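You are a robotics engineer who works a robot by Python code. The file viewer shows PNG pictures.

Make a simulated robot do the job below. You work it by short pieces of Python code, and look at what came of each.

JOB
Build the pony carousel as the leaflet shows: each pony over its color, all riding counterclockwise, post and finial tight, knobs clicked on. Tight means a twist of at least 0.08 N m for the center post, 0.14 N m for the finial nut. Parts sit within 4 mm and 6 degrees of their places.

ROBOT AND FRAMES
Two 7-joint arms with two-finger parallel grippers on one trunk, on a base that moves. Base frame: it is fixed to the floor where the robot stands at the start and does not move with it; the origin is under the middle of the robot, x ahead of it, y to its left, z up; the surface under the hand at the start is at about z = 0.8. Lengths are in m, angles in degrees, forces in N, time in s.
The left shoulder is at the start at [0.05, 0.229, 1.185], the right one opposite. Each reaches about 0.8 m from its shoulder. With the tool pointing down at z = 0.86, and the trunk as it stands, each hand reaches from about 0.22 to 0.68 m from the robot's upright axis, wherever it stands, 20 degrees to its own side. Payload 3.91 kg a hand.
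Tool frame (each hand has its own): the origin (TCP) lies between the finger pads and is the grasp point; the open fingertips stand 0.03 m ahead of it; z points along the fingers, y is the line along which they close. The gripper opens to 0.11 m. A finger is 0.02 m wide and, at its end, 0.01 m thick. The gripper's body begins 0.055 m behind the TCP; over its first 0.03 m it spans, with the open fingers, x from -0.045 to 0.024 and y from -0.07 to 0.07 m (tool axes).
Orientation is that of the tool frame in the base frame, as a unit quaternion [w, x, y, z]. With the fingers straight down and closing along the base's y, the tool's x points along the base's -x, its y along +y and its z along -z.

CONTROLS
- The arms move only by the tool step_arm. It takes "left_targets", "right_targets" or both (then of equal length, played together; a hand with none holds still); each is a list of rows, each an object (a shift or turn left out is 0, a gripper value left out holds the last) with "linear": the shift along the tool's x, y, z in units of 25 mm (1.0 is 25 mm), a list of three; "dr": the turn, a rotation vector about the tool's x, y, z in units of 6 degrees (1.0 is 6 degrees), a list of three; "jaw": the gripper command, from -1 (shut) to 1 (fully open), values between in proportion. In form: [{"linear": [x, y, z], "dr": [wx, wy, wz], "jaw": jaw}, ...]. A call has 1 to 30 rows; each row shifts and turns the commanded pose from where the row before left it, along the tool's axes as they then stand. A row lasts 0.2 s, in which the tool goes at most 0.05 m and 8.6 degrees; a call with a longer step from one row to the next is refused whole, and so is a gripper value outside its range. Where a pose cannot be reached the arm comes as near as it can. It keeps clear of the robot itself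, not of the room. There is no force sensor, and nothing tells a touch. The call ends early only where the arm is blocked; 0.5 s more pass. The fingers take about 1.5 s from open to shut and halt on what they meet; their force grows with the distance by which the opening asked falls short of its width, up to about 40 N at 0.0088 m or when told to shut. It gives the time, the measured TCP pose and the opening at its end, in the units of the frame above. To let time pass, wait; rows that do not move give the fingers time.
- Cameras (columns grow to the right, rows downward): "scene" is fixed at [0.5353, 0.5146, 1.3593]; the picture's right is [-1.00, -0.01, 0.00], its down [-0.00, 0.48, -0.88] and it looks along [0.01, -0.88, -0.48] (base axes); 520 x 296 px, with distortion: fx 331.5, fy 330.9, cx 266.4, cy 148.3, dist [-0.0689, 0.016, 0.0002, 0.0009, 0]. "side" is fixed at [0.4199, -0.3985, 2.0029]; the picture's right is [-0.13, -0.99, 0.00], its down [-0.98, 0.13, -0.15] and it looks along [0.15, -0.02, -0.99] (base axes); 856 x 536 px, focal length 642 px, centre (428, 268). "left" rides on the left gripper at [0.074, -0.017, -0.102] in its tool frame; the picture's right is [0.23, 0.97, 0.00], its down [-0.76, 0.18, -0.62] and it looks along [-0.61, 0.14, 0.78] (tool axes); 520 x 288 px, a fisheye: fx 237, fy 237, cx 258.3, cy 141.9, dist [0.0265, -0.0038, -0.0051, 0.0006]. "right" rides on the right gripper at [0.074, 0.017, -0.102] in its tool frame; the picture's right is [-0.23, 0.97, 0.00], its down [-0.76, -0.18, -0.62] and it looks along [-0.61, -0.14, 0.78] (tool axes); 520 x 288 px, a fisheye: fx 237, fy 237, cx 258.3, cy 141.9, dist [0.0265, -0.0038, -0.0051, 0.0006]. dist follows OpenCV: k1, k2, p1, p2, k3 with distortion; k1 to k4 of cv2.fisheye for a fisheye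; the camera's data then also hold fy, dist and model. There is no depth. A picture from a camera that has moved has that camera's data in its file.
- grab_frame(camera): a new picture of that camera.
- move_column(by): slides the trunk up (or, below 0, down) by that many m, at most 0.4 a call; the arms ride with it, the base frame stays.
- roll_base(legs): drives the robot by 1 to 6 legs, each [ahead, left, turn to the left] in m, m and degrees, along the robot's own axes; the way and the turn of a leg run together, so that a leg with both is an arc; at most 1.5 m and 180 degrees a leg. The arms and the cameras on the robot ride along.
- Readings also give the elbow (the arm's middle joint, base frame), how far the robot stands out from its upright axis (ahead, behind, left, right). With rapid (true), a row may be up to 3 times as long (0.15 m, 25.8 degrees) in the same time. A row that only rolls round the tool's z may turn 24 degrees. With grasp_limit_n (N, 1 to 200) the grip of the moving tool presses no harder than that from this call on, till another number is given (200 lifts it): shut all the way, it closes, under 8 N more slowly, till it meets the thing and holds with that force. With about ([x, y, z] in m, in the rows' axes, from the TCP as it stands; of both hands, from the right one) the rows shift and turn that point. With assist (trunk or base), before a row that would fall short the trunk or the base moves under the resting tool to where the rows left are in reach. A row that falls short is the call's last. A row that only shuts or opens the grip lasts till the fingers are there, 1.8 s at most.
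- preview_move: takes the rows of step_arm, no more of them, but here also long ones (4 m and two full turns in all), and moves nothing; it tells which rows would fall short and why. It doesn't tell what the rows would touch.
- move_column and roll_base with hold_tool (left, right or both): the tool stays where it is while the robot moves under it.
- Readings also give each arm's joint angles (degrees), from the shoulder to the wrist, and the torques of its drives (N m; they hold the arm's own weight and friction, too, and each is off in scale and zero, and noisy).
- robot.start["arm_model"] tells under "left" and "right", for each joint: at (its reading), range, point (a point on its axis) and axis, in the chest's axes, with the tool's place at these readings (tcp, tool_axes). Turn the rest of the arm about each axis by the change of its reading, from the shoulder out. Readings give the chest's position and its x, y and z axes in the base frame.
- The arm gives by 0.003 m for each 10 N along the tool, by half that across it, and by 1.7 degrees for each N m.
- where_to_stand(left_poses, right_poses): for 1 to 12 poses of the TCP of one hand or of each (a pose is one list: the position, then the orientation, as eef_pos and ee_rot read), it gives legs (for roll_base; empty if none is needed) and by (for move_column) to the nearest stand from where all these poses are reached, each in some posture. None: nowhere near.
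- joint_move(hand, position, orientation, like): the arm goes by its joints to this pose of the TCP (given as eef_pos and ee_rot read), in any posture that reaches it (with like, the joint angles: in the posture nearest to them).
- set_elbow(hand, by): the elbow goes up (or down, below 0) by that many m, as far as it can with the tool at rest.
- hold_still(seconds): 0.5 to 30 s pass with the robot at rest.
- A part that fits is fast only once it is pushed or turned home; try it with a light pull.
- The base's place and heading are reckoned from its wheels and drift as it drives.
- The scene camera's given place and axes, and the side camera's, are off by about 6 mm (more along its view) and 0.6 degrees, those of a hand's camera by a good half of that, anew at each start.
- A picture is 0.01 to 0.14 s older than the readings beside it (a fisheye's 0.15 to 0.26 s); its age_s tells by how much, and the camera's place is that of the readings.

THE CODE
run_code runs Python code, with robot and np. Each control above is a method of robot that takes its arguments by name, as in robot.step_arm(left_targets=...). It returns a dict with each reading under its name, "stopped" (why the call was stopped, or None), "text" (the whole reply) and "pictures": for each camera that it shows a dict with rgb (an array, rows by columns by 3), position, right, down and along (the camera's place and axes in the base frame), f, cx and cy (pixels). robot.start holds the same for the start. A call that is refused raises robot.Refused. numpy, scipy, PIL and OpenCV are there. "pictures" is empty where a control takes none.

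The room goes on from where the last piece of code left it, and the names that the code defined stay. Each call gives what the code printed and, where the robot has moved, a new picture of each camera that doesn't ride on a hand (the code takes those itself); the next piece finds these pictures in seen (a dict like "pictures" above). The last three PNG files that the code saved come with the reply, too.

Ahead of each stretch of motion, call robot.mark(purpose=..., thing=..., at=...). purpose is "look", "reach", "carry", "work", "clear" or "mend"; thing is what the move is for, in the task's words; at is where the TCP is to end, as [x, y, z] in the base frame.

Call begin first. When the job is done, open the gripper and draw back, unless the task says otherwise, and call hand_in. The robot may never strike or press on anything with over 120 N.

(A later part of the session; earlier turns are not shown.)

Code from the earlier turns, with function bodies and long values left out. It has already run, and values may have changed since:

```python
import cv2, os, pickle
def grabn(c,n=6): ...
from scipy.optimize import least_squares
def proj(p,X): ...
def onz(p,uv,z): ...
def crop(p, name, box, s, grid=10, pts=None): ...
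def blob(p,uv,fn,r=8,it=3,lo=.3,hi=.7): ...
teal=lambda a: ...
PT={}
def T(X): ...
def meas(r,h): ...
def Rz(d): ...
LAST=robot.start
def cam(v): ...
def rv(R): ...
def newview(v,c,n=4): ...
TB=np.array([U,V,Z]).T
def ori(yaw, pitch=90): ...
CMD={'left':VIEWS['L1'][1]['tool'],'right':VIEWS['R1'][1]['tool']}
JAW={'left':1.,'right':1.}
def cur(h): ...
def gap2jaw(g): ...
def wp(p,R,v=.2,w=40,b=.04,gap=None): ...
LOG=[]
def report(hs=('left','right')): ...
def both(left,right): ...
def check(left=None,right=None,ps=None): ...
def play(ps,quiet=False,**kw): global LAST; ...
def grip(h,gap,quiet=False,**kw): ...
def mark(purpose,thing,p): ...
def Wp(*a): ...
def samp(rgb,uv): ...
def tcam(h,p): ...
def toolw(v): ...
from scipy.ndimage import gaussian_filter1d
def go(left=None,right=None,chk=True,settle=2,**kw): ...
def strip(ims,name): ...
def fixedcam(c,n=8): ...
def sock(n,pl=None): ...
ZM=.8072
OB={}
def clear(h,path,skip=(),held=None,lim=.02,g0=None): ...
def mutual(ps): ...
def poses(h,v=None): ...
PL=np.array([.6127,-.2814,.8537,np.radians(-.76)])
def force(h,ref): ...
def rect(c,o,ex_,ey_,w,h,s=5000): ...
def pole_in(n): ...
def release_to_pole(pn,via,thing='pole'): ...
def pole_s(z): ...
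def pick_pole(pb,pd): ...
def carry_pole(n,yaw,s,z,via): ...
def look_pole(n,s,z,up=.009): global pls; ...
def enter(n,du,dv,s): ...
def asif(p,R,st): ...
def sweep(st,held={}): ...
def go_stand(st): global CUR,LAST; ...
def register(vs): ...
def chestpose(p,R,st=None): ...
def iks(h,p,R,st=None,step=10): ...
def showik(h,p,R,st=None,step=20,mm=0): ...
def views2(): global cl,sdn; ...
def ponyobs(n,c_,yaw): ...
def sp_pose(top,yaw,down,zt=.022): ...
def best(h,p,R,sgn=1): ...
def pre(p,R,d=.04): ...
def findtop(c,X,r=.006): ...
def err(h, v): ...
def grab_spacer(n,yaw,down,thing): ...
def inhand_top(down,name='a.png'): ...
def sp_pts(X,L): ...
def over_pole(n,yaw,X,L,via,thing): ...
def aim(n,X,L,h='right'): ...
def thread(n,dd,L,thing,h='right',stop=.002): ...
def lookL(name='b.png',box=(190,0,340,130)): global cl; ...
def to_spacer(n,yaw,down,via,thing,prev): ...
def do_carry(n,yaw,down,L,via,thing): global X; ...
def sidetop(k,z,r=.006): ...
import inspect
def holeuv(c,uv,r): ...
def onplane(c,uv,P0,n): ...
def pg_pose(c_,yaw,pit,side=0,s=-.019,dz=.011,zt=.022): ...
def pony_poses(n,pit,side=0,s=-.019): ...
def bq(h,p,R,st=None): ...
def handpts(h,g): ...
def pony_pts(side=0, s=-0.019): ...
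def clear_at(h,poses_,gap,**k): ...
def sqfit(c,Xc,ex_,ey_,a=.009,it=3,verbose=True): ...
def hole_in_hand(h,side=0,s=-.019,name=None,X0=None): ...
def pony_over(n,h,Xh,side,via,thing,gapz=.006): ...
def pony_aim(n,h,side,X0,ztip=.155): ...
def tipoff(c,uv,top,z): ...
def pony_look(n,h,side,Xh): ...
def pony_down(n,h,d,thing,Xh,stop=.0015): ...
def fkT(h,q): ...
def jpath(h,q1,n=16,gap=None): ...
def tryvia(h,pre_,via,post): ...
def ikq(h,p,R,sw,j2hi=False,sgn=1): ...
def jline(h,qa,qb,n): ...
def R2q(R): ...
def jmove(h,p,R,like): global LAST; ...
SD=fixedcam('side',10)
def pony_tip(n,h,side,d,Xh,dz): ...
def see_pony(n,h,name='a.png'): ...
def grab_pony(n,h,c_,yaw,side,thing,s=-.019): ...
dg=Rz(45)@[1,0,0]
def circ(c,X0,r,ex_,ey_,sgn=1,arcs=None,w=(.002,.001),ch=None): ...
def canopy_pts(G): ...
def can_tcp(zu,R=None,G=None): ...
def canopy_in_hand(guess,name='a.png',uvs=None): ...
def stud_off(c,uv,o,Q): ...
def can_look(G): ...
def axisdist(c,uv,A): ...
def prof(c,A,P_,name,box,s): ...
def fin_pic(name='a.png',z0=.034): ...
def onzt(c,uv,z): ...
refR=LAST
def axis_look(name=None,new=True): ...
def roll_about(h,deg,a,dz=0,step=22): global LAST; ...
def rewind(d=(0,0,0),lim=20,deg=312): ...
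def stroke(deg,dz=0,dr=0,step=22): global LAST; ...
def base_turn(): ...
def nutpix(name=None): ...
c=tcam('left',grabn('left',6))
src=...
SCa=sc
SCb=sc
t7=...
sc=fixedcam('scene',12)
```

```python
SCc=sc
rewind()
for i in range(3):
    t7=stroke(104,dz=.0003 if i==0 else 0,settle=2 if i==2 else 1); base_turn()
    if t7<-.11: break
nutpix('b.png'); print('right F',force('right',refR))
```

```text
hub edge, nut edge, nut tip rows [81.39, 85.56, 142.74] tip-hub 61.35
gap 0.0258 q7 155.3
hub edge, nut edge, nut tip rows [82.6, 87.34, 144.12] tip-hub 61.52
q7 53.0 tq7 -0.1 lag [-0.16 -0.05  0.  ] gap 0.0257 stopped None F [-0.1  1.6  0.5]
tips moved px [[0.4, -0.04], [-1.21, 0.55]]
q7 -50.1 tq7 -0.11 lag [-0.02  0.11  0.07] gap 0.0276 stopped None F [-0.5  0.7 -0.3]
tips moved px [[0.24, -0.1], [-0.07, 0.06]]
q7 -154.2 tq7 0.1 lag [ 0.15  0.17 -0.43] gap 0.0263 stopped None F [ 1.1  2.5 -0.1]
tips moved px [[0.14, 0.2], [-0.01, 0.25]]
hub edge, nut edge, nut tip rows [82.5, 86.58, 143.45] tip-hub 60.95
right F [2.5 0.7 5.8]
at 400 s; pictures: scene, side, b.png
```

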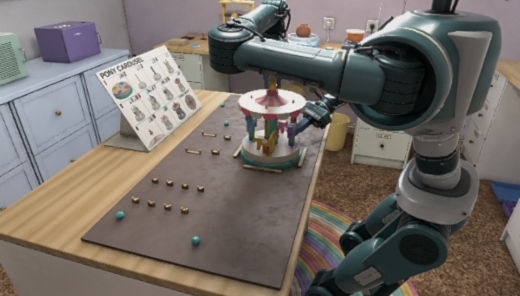

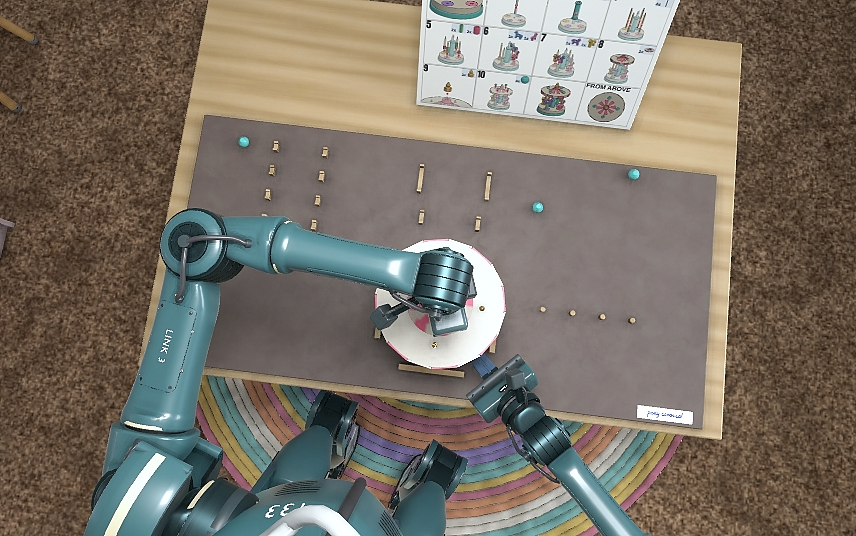

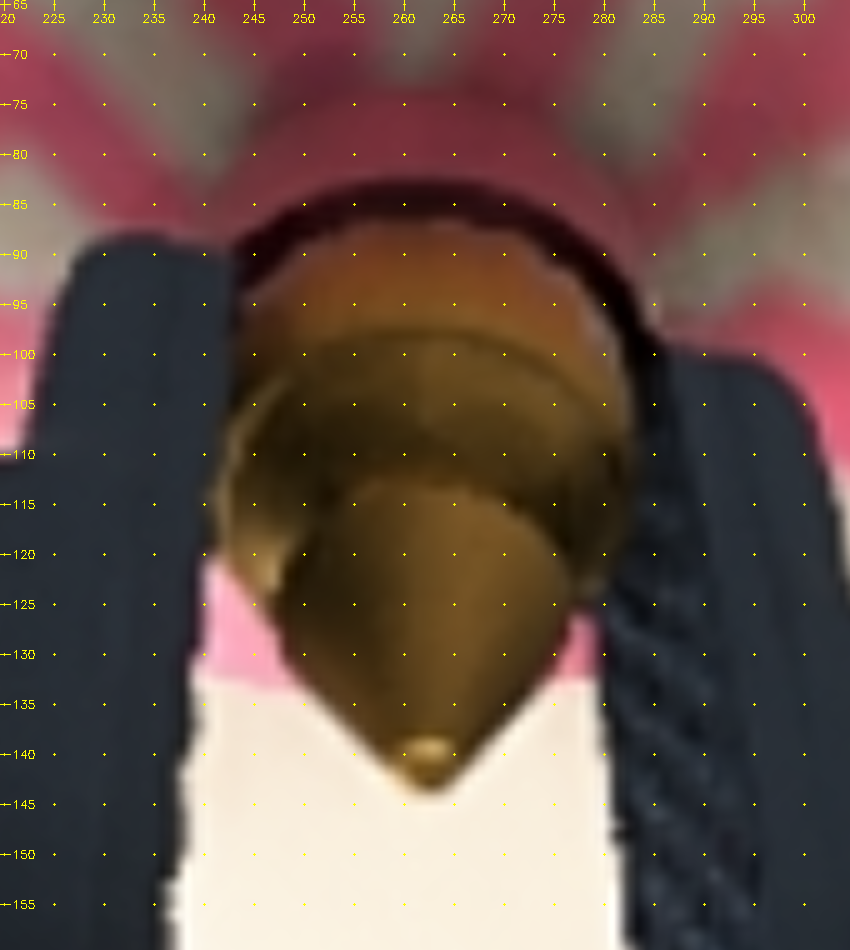

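```python
def twist(deg,n=3):
    global LAST
    p,R=CMD['left']; j=JAW['left']; LAST=robot.step_arm(left_targets=[{'dr':[0,0,deg/n/6],'jaw':j}]*n); CMD['left']=(p,R@Rz(deg))
    lag=np.degrees(rv(meas(LAST,'left')[1].T@CMD['left'][1])); print('q7',LAST['left_joint angles'][6],'tq7',LAST['left_joint torques'][6],'lag',lag.round(2),'gap',LAST['left_finger_gap'],LAST['time'])
    return LAST['left_joint torques'][6]
mark('work','tighten the finial',cur('left')[0])
for i in range(3):
    t7=twist(3.5)
    if t7<-.2: break
base_turn(); nutpix('b.png')
print(np.mean([l[1]['left_joint torques'][6] for l in LOG[-60:]]),np.std([l[1]['left_joint torques'][6] for l in LOG[-60:]]))
```

```text
q7 -157.2 tq7 0.03 lag [ 0.32  0.33 -0.1 ] gap 0.026 400.8
q7 -160.5 tq7 -0.12 lag [0.16 0.16 0.41] gap 0.0256 401.8
q7 -164.0 tq7 -0.35 lag [0.08 0.08 0.5 ] gap 0.0257 402.7
tips moved px [[0.48, -0.21], [-0.02, 0.22]]
hub edge, nut edge, nut tip rows [81.94, 85.94, 142.97] tip-hub 61.03
0.04016666666666666 0.026925308210347793
at 403 s; pictures: scene, side, b.png
```

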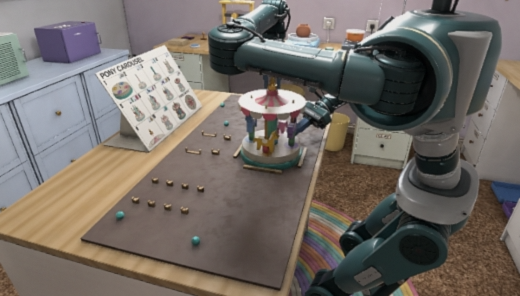

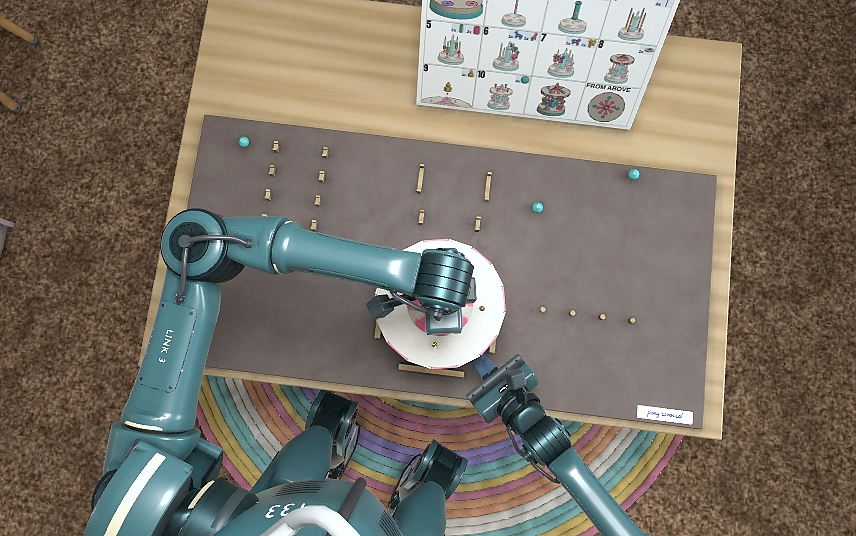

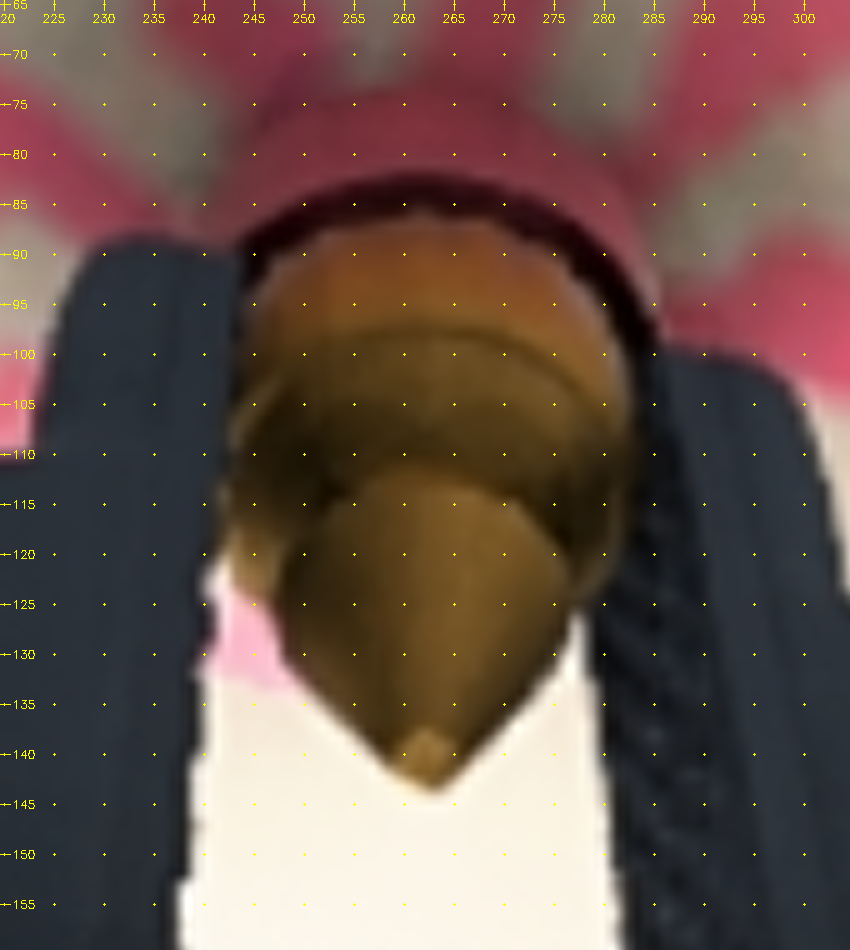

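```python
print({k:v for k,v in LAST.items() if 'stand' in k or 'out' in k or 'robot' in k})
sc=fixedcam('scene',10); sd=fixedcam('side',10)
KN={}
for k,us in(('k1',(119.6,214.8)),('k2',(195.4,240.4)),('k3',None),('k4',None)):
    ua=blob(sd,proj(sd,PT[k])[0],teal,r=8) if k!='k2' else blob(SD,proj(SD,PT[k])[0],teal,r=8)
    KN[k]=T(onz(sd,ua,.8165)[0]); print(k,KN[k].round(4),T(PT[k]).round(4))
c3=cam('F3'); top=T(onz(c3,(76.7,19.2),.825)[0])
for z in(.823,.825,.827):
    A=T(onz(c3,(76.7,19.2),z)[0]); print(z,A.round(4),[axisdist(c3,uv,A) for uv in((85,10.2),(81,34.3))])
def kprof(c,A,box,s,zc=.0095,r=.0102,h=.0178):
    zs=np.linspace(0,h,7); P_=[(np.sqrt(max(r*r-(z-zc)**2,1e-8)),z) for z in zs]; return prof(c,A,P_,None,box,s)
A=T(onz(c3,(76.7,19.2),ZM+.0178)[0])
strip([crop(c3,None,(66,4,100,42),18,5),kprof(c3,A,(66,4,100,42),18)],'a.png')
strip([crop(sc,None,(186,232,206,252),28,5),crop(sc,None,(110,206,130,226),28,5)],'b.png')
for v in('R15','R16','R17','R18','Pp','Rp'):
    c=cam(v); print(v,T(c['position']).round(2),[(k,proj(c,TB@KN[k])[0].round()) for k in('k3','k4')])
```

```text
{"left joints allow a turn about the tool's z of": [0.0, -340.0], 'robot x, y, heading': [0.1539, -0.1941, -32.9], 'stands out': [0.496, 0.295, 0.355, 0.545]}
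k1 [0.8942 0.1278 0.8165] [0.8938 0.1275 0.8178]
k2 [0.6751 0.1533 0.8165] [0.6749 0.1529 0.8178]
k3 [ 0.8338 -0.4447  0.8165] [ 0.8337 -0.4448  0.8179]
k4 [ 0.9204 -0.62    0.8165] [ 0.9198 -0.6197  0.8178]
0.823 [0.6761 0.1561 0.823 ] [(np.float64(9.5), np.float64(12.7)), (np.float64(9.7), np.float64(1.1))]
0.825 [0.6743 0.1563 0.825 ] [(np.float64(9.4), np.float64(14.7)), (np.float64(9.5), np.float64(3.3))]
0.827 [0.6725 0.1565 0.827 ] [(np.float64(9.3), np.float64(16.8)), (np.float64(9.4), np.float64(5.5))]
R15 [ 0.66 -0.54  1.14] [('k3', array([422., 203.])), ('k4', array([500., 293.]))]
R16 [ 0.78 -0.32  0.98] [('k3', array([349., 127.])), ('k4', array([399., 216.]))]
R17 [ 0.78 -0.32  0.94] [('k3', array([364., 150.])), ('k4', array([410., 235.]))]
R18 [ 0.7  -0.41  1.05] [('k3', array([472., 339.])), ('k4', array([538., 413.]))]
Pp [0.53 0.19 1.03] [('k3', array([ 230., -201.])), ('k4', array([ 230., -213.]))]
Rp [ 0.45 -0.64  0.99] [('k3', array([ 173., -106.])), ('k4', array([ 287., -141.]))]
at 403 s; pictures: a.png, b.png
```

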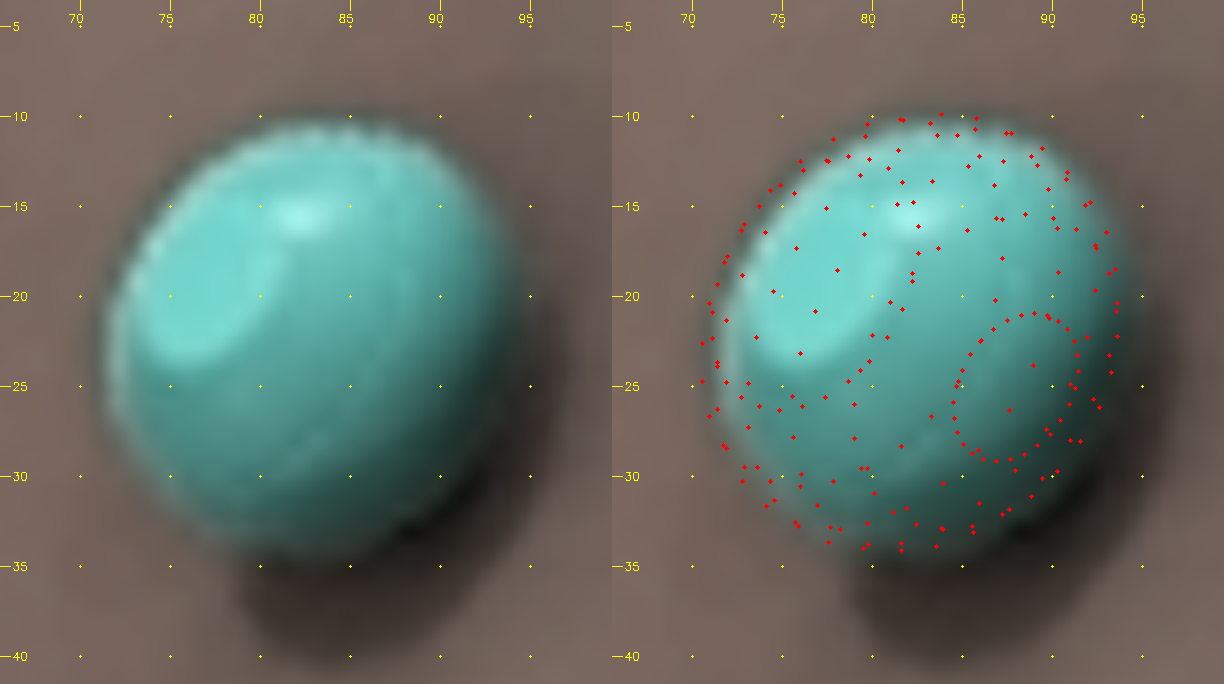

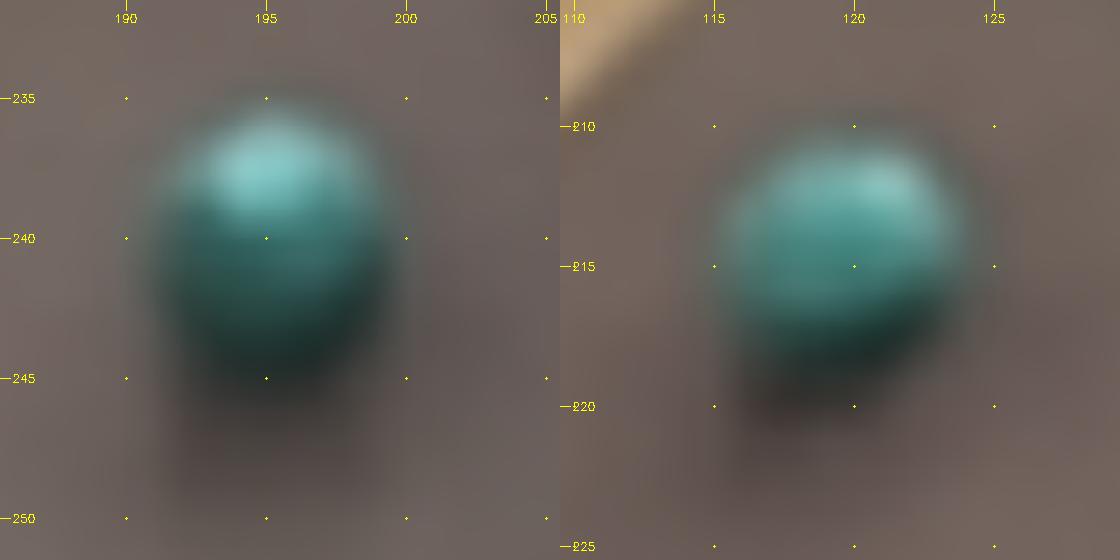

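```python
OB['fin2']=(PL[0],PL[1],.0135,1.0,1.05); OB['fin3']=(PL[0],PL[1],.008,1.0,1.074)
KZ=ZM+.0088
for k in KN: KN[k]=np.r_[KN[k][:2],KZ]
def kn_pose(C,yaw,pit):
    R=ori(yaw,pit); return np.array(C)-R@KG[pit],R
KG={90:np.array([0,0,.026]),65:np.array([-.003,0,.0265])}
S4=(.235,-.28,0)
ZS=PL[2]+.1438+.0088
PLAN={'k2':('left',-110,90,'sB',-.8),'k3':('right',0,90,'sP',-.8),'k1':('left',16,65,'sY',-90.8),'k4':('right',-10,65,'sK',89.2)}
for k,(h,y,pit,s_,y2) in PLAN.items():
    print(k)
    for p,R in(kn_pose(KN[k],y,pit),kn_pose(np.r_[sock(s_)[:2],ZS+.03],y2,pit),kn_pose(np.r_[sock(s_)[:2],ZS],y2,pit)):
        c_=[x for x in iks(h,p,R,S4) if x[1][5]>0 and x[0] in(80,100) and x[1][1]<90]; print('  ',p.round(3),[(x[1].round().astype(int).tolist(),round(x[3])) for x in c_ if x[3]>-10])
    P2=[kn_pose(np.r_[sock(s_)[:2],ZS+z],y2,pit) for z in(.05,0)]; clear_at(h,P2,.034)
pl2,Rl2=kn_pose(KN['k2']+[0,0,.055],-110,90); pr3,Rr3=kn_pose(KN['k3']+[0,0,.055],0,90)
al,ar=asif(pl2,Rl2,S4),asif(pr3,Rr3,S4); print(al[0],ar[0])
p0,R0_=cur('left'); q0_,Q0_=cur('right')
lw=[wp(p0+[0,0,.055],R0_,v=.1,b=.012,gap=.04),wp([.665,-.12,1.11],ori(150),b=.06),wp([.73,.05,.98],ori(205),b=.05),wp(*al)]
rw=[wp(q0_+[0,0,.012],Q0_,v=.05,b=.005),wp(q0_+[0,0,.025]-dg*.065,Q0_,v=.12,b=.025),wp([.55,-.50,.96],ori(20,58),b=.05,gap=.036),wp(*ar)]
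ps=both(lw,rw); clear('left',ps['left']); clear('right',ps['right']); mutual(ps); check(ps=ps)
```

```text
k2
   [0.675 0.153 0.842] [([37, 64, -46, 88, -111, 83, -93], 32), ([69, 69, -91, 88, -97, 70, -90], 45)]
   [ 0.679 -0.282  1.062] [([89, 13, -77, 90, -91, 103, 76], 12), ([103, 14, -95, 90, -77, 89, 74], 26)]
   [ 0.679 -0.282  1.032] [([86, 13, -79, 90, -94, 100, 76], 15), ([101, 14, -96, 90, -80, 86, 75], 29)]
left clearances: {'finger-polesB': (12, 6), 'finger-can2': (5, 7), 'body-fin3': (20, 7)}
k3
   [ 0.834 -0.445  0.842] [([71, 17, -81, 48, -105, 80, 31], 35), ([79, 17, -102, 48, -87, 72, 32], 40)]
   [ 0.547 -0.281  1.062] [([88, 15, -75, 117, -85, 104, 103], 11), ([105, 17, -91, 117, -76, 87, 100], 27)]
   [ 0.547 -0.281  1.032] [([85, 15, -78, 118, -90, 102, 103], 13), ([102, 17, -94, 118, -80, 84, 101], 26)]
right clearances: {'finger-polesP': (12, 6), 'finger-can2': (5, 7)}
k1
   [0.886 0.125 0.841] [([64, 39, -71, 49, -119, 56, 29], 45), ([74, 39, -96, 49, -103, 48, 33], 47)]
   [ 0.614 -0.207  1.062] [([84, 44, -74, 120, -81, 79, -16], 24), ([108, 45, -101, 120, -70, 62, -20], 24)]
   [ 0.614 -0.207  1.032] [([80, 45, -75, 120, -85, 76, -16], 24), ([104, 45, -103, 120, -74, 59, -20], 24)]
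left clearances: {'finger-polesY': (12, 7), 'finger-can2': (2, 7)}
k4
   [ 0.912 -0.619  0.841] [([67, 30, -75, 43, -117, 55, 27], 41), ([76, 30, -98, 43, -100, 48, 30], 41)]
   [ 0.612 -0.356  1.062] [([84, 45, -74, 121, -81, 78, -14], 23), ([108, 46, -101, 121, -70, 61, -18], 23)]
   [ 0.612 -0.356  1.032] [([80, 45, -75, 121, -86, 76, -15], 23), ([105, 46, -103, 121, -75, 59, -18], 23)]
right clearances: {'finger-polesK': (12, 7), 'finger-can2': (2, 7)}
[0.75075597 0.1179477  0.897     ] [ 0.71049095 -0.49950791  0.897     ]
left clearances: {'finger-post': (11, 0), 'finger-hub2': (7, 0), 'finger-fin2': (5, 0), 'finger-fin3': (11, 0)}
right clearances: {'finger-base': (-4, 0), 'finger-hK4': (9, 0), 'finger-hP0': (10, 1), 'finger-hP1': (20, 1)}
hands apart 117 at row 0
22 rows: every row is in reach
at 403 s; pictures: scene, side
```

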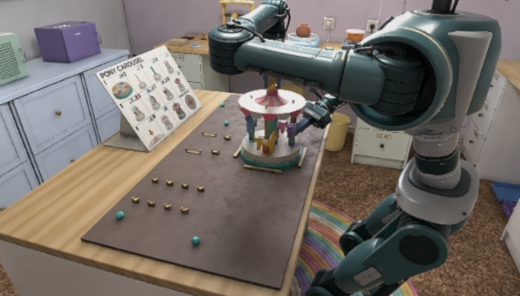

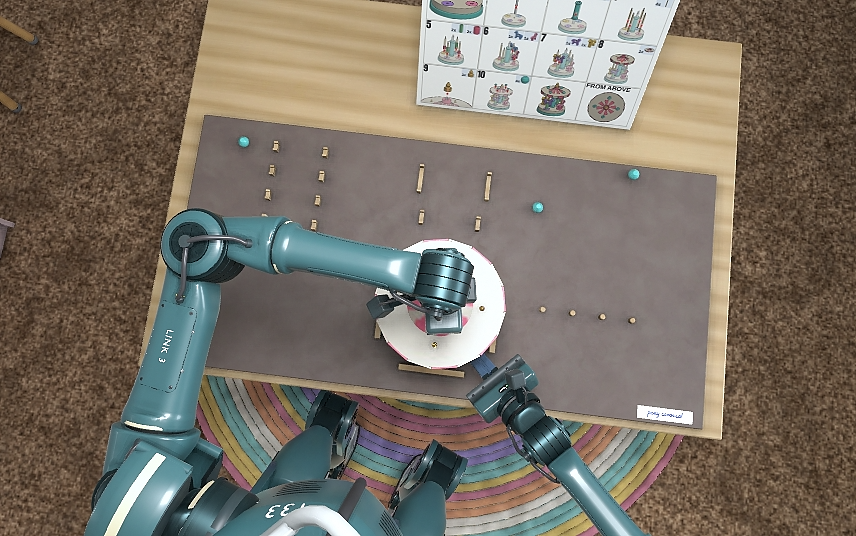

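```python
mark('clear','finial',al[0]); grip('left',.04,quiet=True); go(left=lw,right=rw,chk=False,settle=0)
sweep(S4)
sd=fixedcam('side',12); sc=fixedcam('scene',12); SD4,SC4_=sd,sc
crop(sd,'a.png',(370,232,510,372),7,10); crop(sc,'b.png',(232,66,315,175),10,10)
```

```text
left at [0.7539 0.1224 0.8984] err mm [3.1 4.5 1.4] deg [-0.32  0.07  0.05] gap 0.0398 
   q [76.7, 72.4, -91.3, 91.7, -94.2, 76.0, -90.2] tq [8.4, 2.51, 6.57, 0.33, -0.05, -0.21, -0.03] elbow [0.51 0.29 1.16]
right at [ 0.7107 -0.4988  0.8985] err mm [0.2 0.7 1.5] deg [ 0.11 -0.12 -0.39] gap 0.0361 
   q [73.8, 19.7, -77.0, 54.8, -106.7, 87.1, 34.2] tq [18.56, 0.23, 6.39, 1.41, 0.08, 0.05, 0.06] elbow [ 0.42 -0.56  1.11]
t 408.2 chest z 1.1888 stopped None
left clearances: {}
right clearances: {}
at 408 s; pictures: scene, side, a.png, b.png
```

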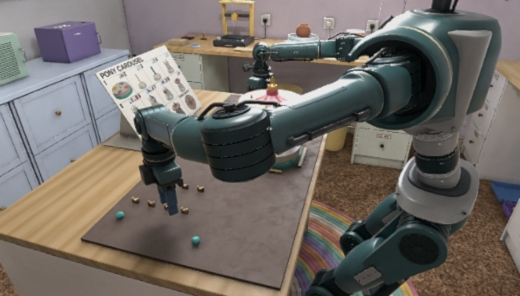

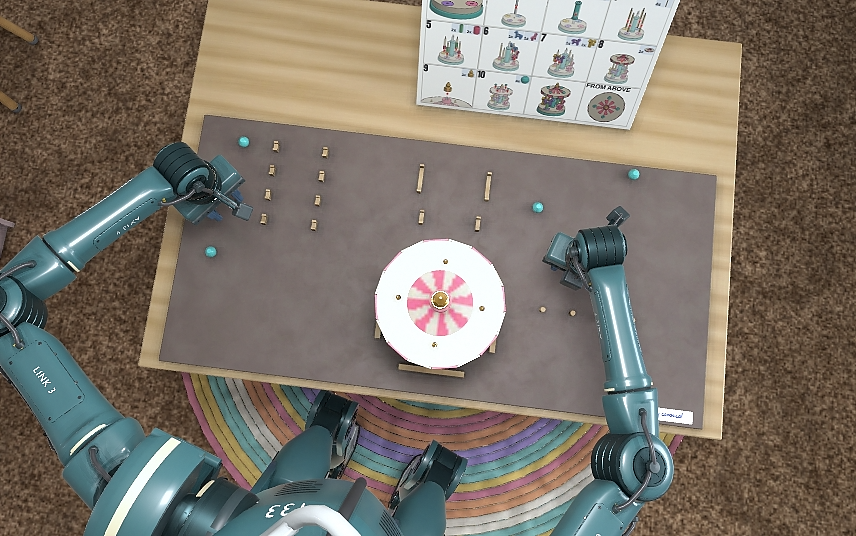

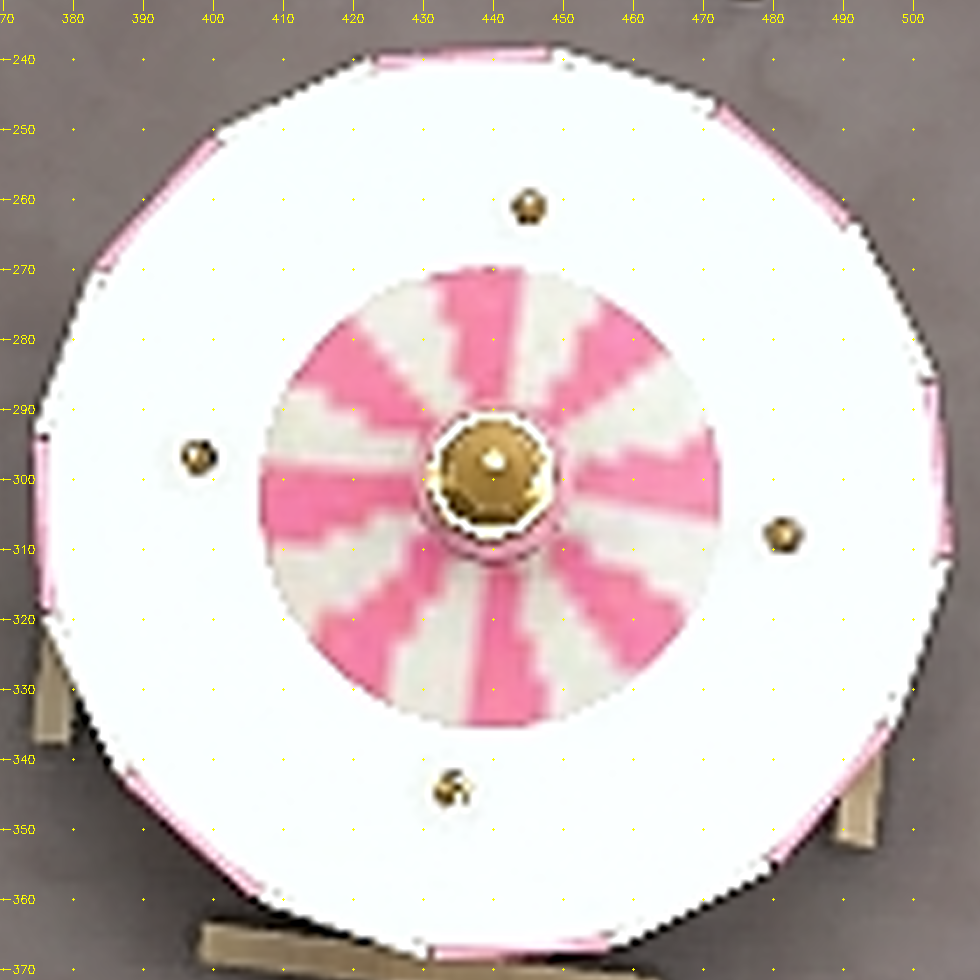

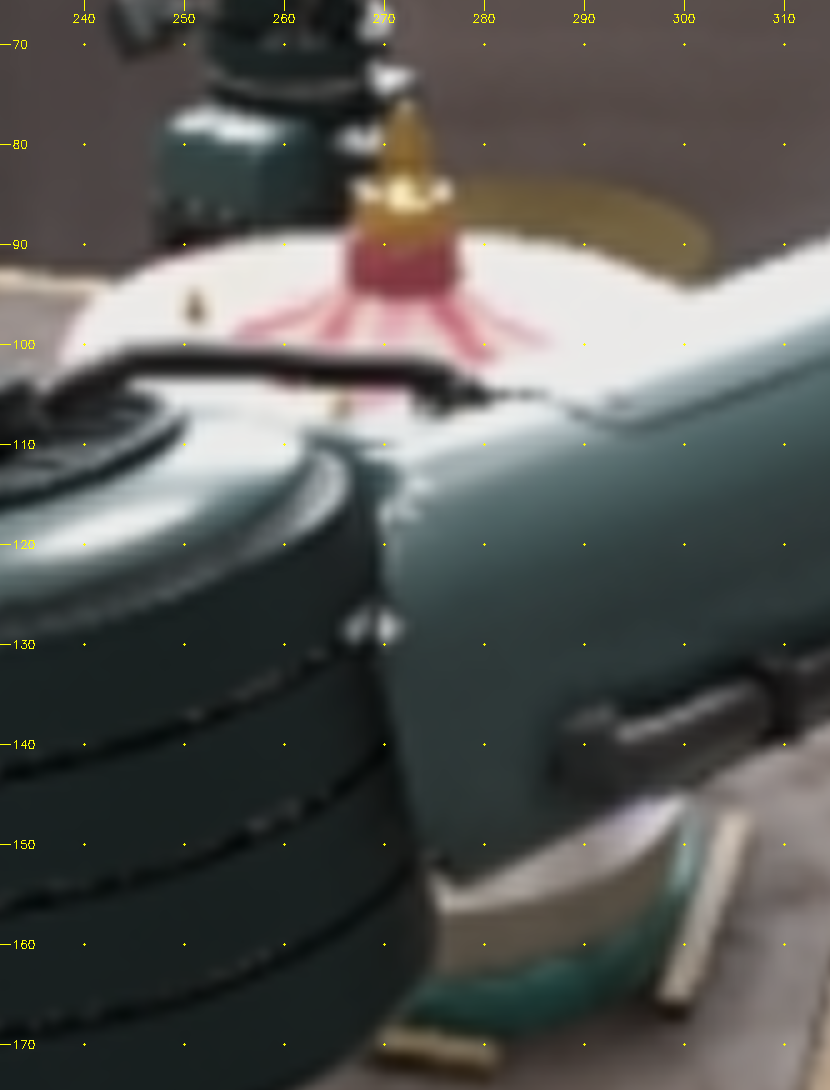

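```python
mark('reach','knobs',kn_pose(KN['k3'],0,90)[0]); go_stand(S4); report()
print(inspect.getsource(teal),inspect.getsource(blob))
newview('Kl','left',5); newview('Kr','right',5)
for v,k,nm in(('Kl','k2','a.png'),('Kr','k3','b.png')):
    c=cam(v); crop(c,nm,(0,0,520,200),2.4,20,pts=proj(c,Wp(*KN.values())))
```

```text
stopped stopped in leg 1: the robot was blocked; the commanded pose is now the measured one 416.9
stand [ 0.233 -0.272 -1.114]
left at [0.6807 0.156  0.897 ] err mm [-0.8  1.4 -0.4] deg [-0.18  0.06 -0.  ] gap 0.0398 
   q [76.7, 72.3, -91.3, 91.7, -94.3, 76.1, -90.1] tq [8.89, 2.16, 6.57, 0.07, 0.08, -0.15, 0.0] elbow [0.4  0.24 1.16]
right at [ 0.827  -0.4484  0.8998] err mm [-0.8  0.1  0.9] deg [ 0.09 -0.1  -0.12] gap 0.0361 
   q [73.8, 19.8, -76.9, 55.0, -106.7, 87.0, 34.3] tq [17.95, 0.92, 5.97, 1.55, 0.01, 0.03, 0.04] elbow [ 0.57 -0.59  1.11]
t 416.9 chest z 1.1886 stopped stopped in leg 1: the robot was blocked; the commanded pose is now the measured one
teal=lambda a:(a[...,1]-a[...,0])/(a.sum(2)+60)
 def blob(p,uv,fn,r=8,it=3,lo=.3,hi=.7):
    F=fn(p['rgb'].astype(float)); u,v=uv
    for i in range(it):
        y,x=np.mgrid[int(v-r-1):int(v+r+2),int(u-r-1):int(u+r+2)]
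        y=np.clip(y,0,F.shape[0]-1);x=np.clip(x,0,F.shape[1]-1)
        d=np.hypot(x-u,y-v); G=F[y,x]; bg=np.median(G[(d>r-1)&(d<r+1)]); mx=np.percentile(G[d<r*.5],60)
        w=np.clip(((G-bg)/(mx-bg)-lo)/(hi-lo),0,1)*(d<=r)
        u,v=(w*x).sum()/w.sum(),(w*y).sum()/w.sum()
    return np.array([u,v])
at 417 s; pictures: scene, side, a.png, b.png
```

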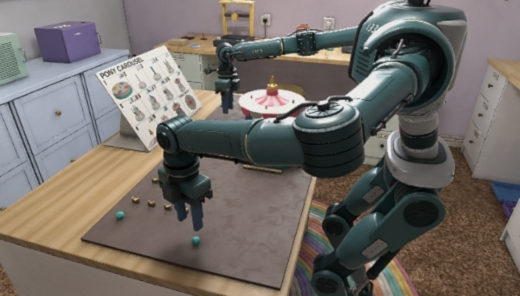

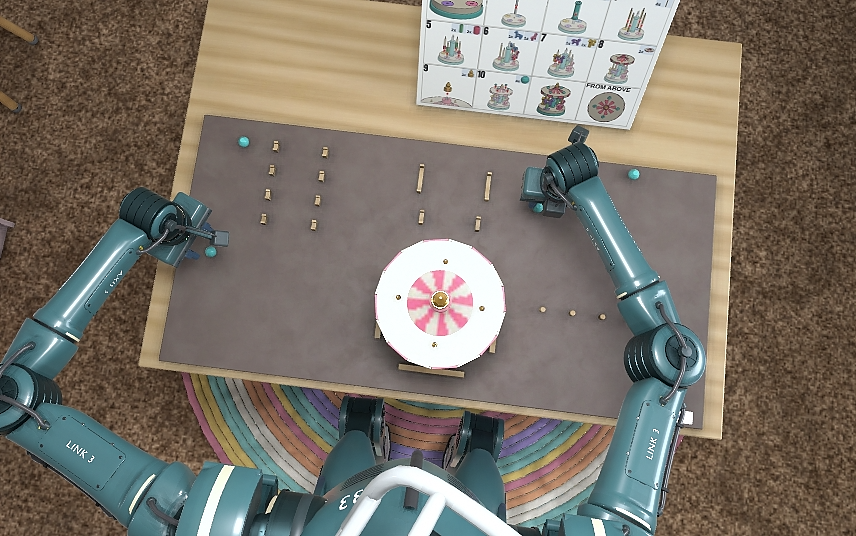

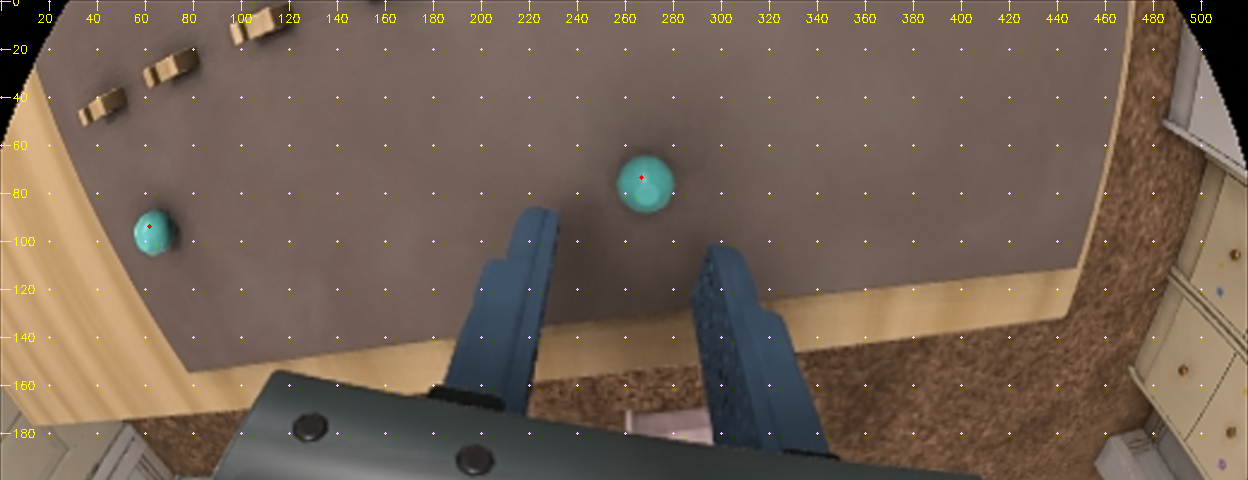

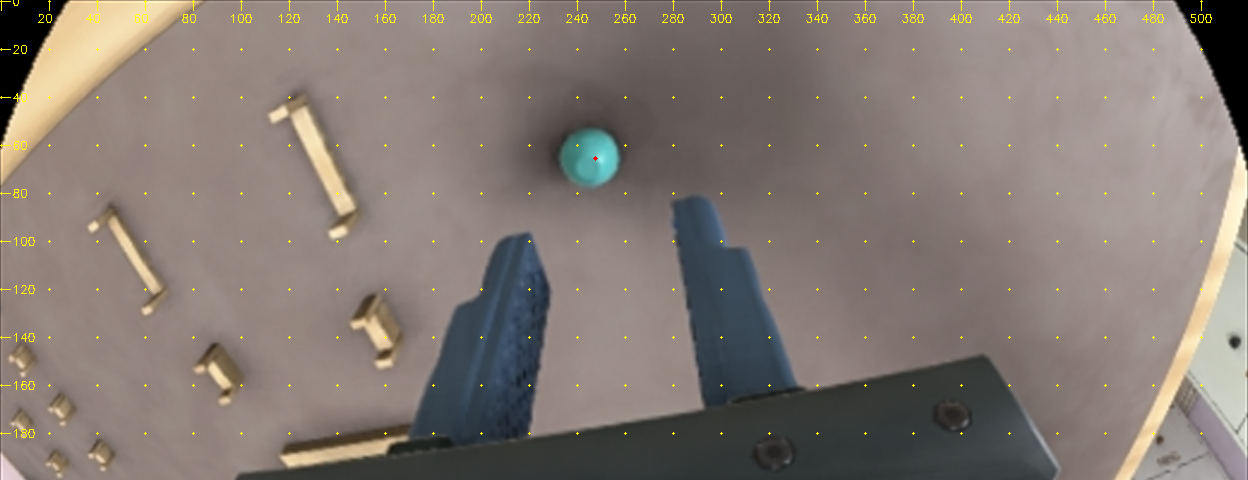

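```python
print(LAST['text'][:900])
sd=fixedcam('side',12); sc=fixedcam('scene',12)
for nm,box in(('carousel',(372,235,510,372)),('leaflet',(420,20,640,125)),('label',(630,400,680,440)),('k1',(225,125,340,200))):
    x0,y0,x1,y1=box; a=SD4['rgb'][y0:y1,x0:x1].mean(2).astype(np.float32); b_=sd['rgb'][y0:y1,x0:x1].mean(2).astype(np.float32); print(nm,np.round(cv2.phaseCorrelate(a,b_)[0],2))
crop(sd,'a.png',(300,370,540,536),4.5,20); crop(sc,'b.png',(270,130,470,296),5.5,20)
def sphere(c,X0,r=.0098,arcs=None,verbose=True):
    """silhouette fit of a knob; returns the unit ray to its centre and the distance by its size"""
    F=teal(c['rgb'].astype(float)); F3=np.repeat(F[...,None],3,2); o=c['position']; d=np.linalg.norm(X0-o); n=(X0-o)/d; al=np.arcsin(r/d)
    for w in(.35,.18):
        up=-np.array(c['down']); e1=up-n*(up@n); e1/=np.linalg.norm(e1); e2=np.cross(n,e1); E=[]
        for a in(np.linspace(0,2*np.pi,48,endpoint=False) if arcs is None else arcs):
            ts=al*(1+np.linspace(-w,w,61)); t=np.cos(a)*e1+np.sin(a)*e2; S=samp(c['rgb'],proj(c,o+d*(np.cos(ts)[:,None]*n+np.sin(ts)[:,None]*t)))
            g=np.linalg.norm(np.gradient(gaussian_filter1d(S,3,axis=0,mode='nearest'),axis=0),axis=1); j=g.argmax(); m=np.clip(g-.5*g[j],0,None)*(np.abs(ts-ts[j])<al*.1); th=(m*ts).sum()/m.sum(); E.append(np.cos(th)*n+np.sin(th)*t)
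        E=np.array(E)
        def f(x): v=n+x[0]*e1+x[1]*e2; v=v/np.linalg.norm(v); return (np.arccos(np.clip(E@v,-1,1))-x[2])*237/.2
        s=least_squares(f,[0,0,al],x_scale=.001,loss='cauchy'); n=n+s.x[0]*e1+s.x[1]*e2; n/=np.linalg.norm(n); al=s.x[2]
    if verbose: print('uv',proj(c,o+n*d)[0].round(2),'r at that distance',round(np.sin(al)*d*1e3,2),'cost',round(s.cost,1))
    return n,r/np.sin(al)
def see_knob(v,k):
    c=cam(v); uv=blob(c,proj(c,TB@KN[k])[0],teal,r=17); n,d=sphere(c,onz(c,uv,KZ)[0]); X_=T(c['position']+n*(KZ-c['position'][2])/n[2]); print(k,X_.round(4),'moved',((X_-KN[k])*1e3).round(1)); return X_
K2=see_knob('Kl','k2'); K3=see_knob('Kr','k3')
```

```text
time: 416.9
left_eef_pos: [0.6971, -0.0226, 0.897]
left_ee_rot: [-0.003, -0.456, 0.89, -0.002]
left_finger_gap: 0.0398
left_joint angles: [76.7, 72.3, -91.3, 91.7, -94.3, 76.1, -90.1]
left_joint torques: [8.89, 2.16, 6.57, 0.07, 0.08, -0.15, 0.0]
left_elbow: [0.4539, 0.1307, 1.1612]
right_eef_pos: [0.6861, -0.6443, 0.8998]
right_ee_rot: [-0.001, 0.99, -0.139, 0.002]
right_finger_gap: 0.0361
right_joint angles: [73.8, 19.8, -76.9, 55.0, -106.7, 87.0, 34.3]
right_joint torques: [17.95, 0.92, 5.97, 1.55, 0.01, 0.03, 0.04]
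right_elbow: [0.3948, -0.7201, 1.1128]
trunk travel left (down, up): [-0.408, 0.095]
robot x, y, heading: [0.1574, -0.3224, -15.8]
stands out: [0.697, 0.295, 0.575, 0.384]
chest position: [0.1562, -0.3238, 1.1886]
chest axes: [[0.9625, -0.2712, 0.0003], [0.2712, 0.9625, -0.0006], [-0.0001, 0.0006, 1.0]]
stopped in leg 1: the robot was blocked; the commanded pose is now the
carousel [-0.01  0.  ]
leaflet [ 0.5 -0. ]
label [ -4.07 -16.71]
k1 [-0.09  0.51]
uv [268.59  76.43] r at that distance 9.71 cost 10.6
k2 [0.6738 0.1564 0.816 ] moved [-1.2  3.1  0. ]
uv [245.12  65.29] r at that distance 9.89 cost 11.8
k3 [ 0.8346 -0.4429  0.816 ] moved [0.8 1.8 0. ]
at 417 s; pictures: a.png, b.png
```

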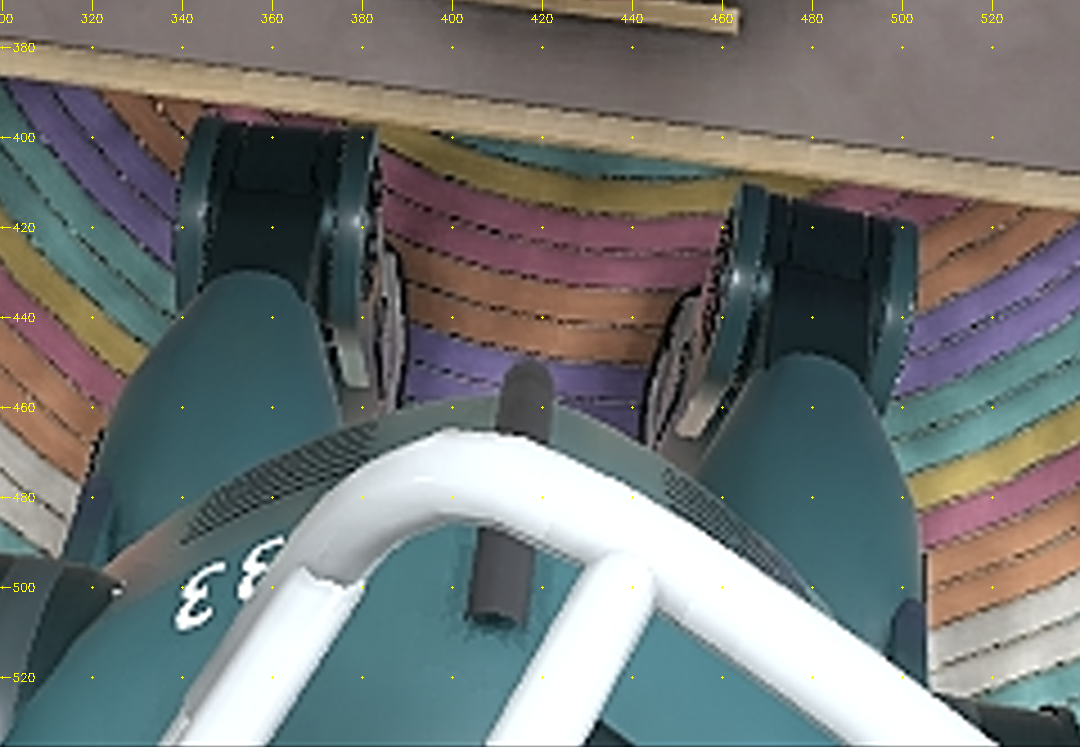

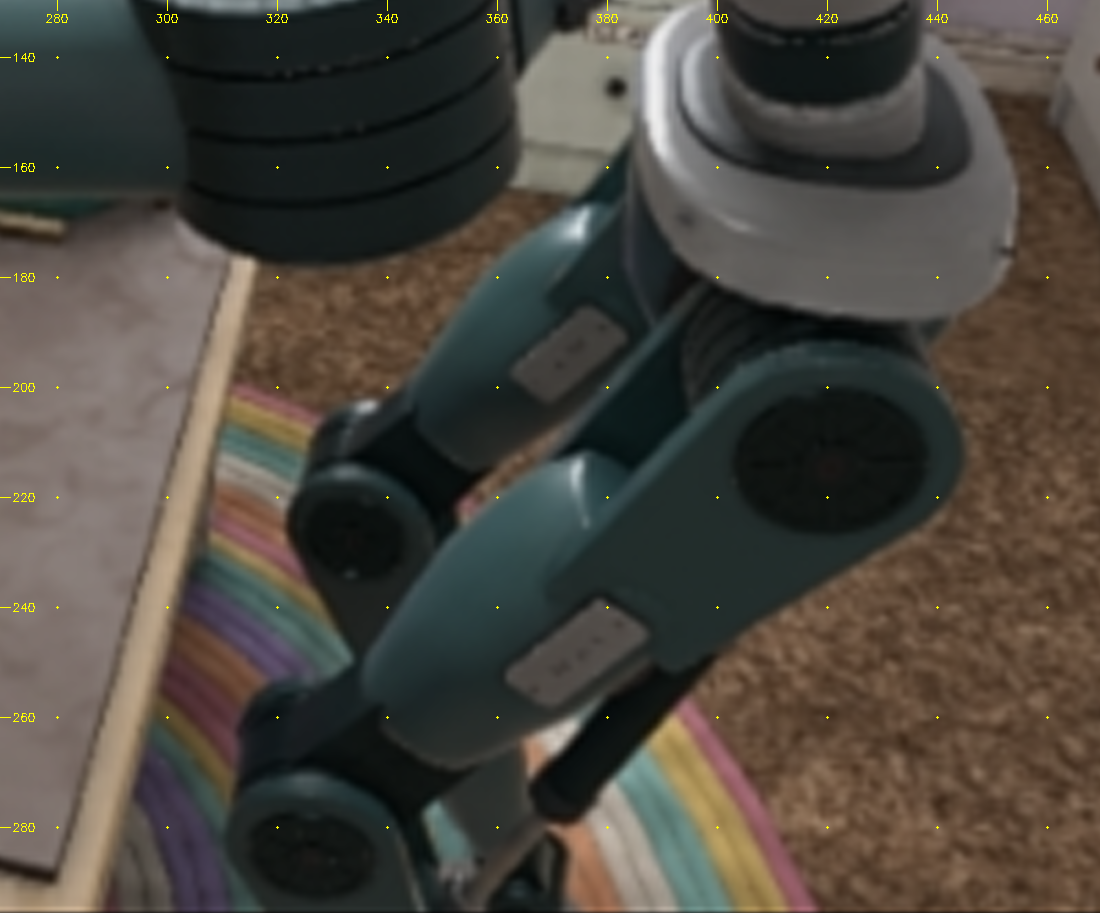

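```python
def kn_go(v,h,K,pit):
    R=cur(h)[1]; e=np.clip((T(toolw(v)[0])-cur(h)[0])*.5,-.001,.001); e[2]=0; p=K-R@KG[pit]-e
    return [wp(p-R[:,2]*.022,R,v=.08,b=.01),wp(p,R,v=.06)]
lw=kn_go('Kl','left',K2,90); rw=kn_go('Kr','right',K3,90)
mark('reach','knobs',rw[-1]['p']); go(left=lw,right=rw,settle=0,quiet=True)
def grip2(gap,**kw): return play({h:[(*cur(h),gap2jaw(gap))] for h in('left','right')},**kw)
grip2(0,grasp_limit_n=30); OB.pop('k2'); OB.pop('k3')
def knob_in_hand(h,pit,name=None,X0=None):
    c=tcam(h,grabn(h,4)); X0=KG[pit] if X0 is None else X0; arcs=np.radians(np.r_[np.linspace(-55,55,23),180+np.linspace(-55,55,23)])
    n,d=sphere(c,X0,arcs=arcs); up=ori(0,pit)[2]; X_=c['position']+n*((X0-c['position'])@up)/(n@up); print(h,'knob in hand',(X_*1e3).round(2),'by size',((c['position']+n*d)*1e3).round(1))
    im=crop(c,name,(215,60,305,150),7,10,pts=proj(c,[X_])); return X_,im
XL,i1=knob_in_hand('left',90); XR,i2=knob_in_hand('right',90); strip([i1,i2],'a.png'); poses('left'); poses('right')
```

```text
6 rows: every row is in reach
left at [0.6742 0.1559 0.8438] err mm [-0.2  0.   1.8] deg [-0.18  0.06 -0.  ] gap 0.0174 
   q [70.5, 70.6, -93.2, 88.8, -96.1, 68.3, -90.5] tq [8.78, 3.46, 6.2, 0.23, 0.04, -0.12, 0.04] elbow [0.4  0.24 1.15]
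right at [ 0.834  -0.443   0.8427] err mm [-1.  -0.1  0.7] deg [ 0.09 -0.1  -0.24] gap 0.0181 
   q [69.9, 14.3, -78.5, 44.2, -108.1, 80.3, 29.8] tq [18.12, 0.19, 5.13, 1.64, 0.04, -0.01, 0.01] elbow [ 0.57 -0.57  1.09]
t 420.4 chest z 1.1886 stopped None
uv [261.25 108.21] r at that distance 10.06 cost 18.5
left knob in hand [ 1.24 -0.64 26.  ] by size [ 2.9 -1.1 23.2]
uv [252.88 106.35] r at that distance 9.6 cost 26.2
right knob in hand [ 0.05  0.3  26.  ] by size [-1.5 -0.1 28.8]
left {'read': [-0.2, 0.0, 1.8], 'fk': [-0.6, 1.4, 2.1]} [0.6744 0.1559 0.842 ]
right {'read': [-1.0, -0.1, 0.7], 'fk': [-1.5, -0.2, -0.5]} [ 0.835 -0.443  0.842]
at 420 s; pictures: scene, side, a.png
```

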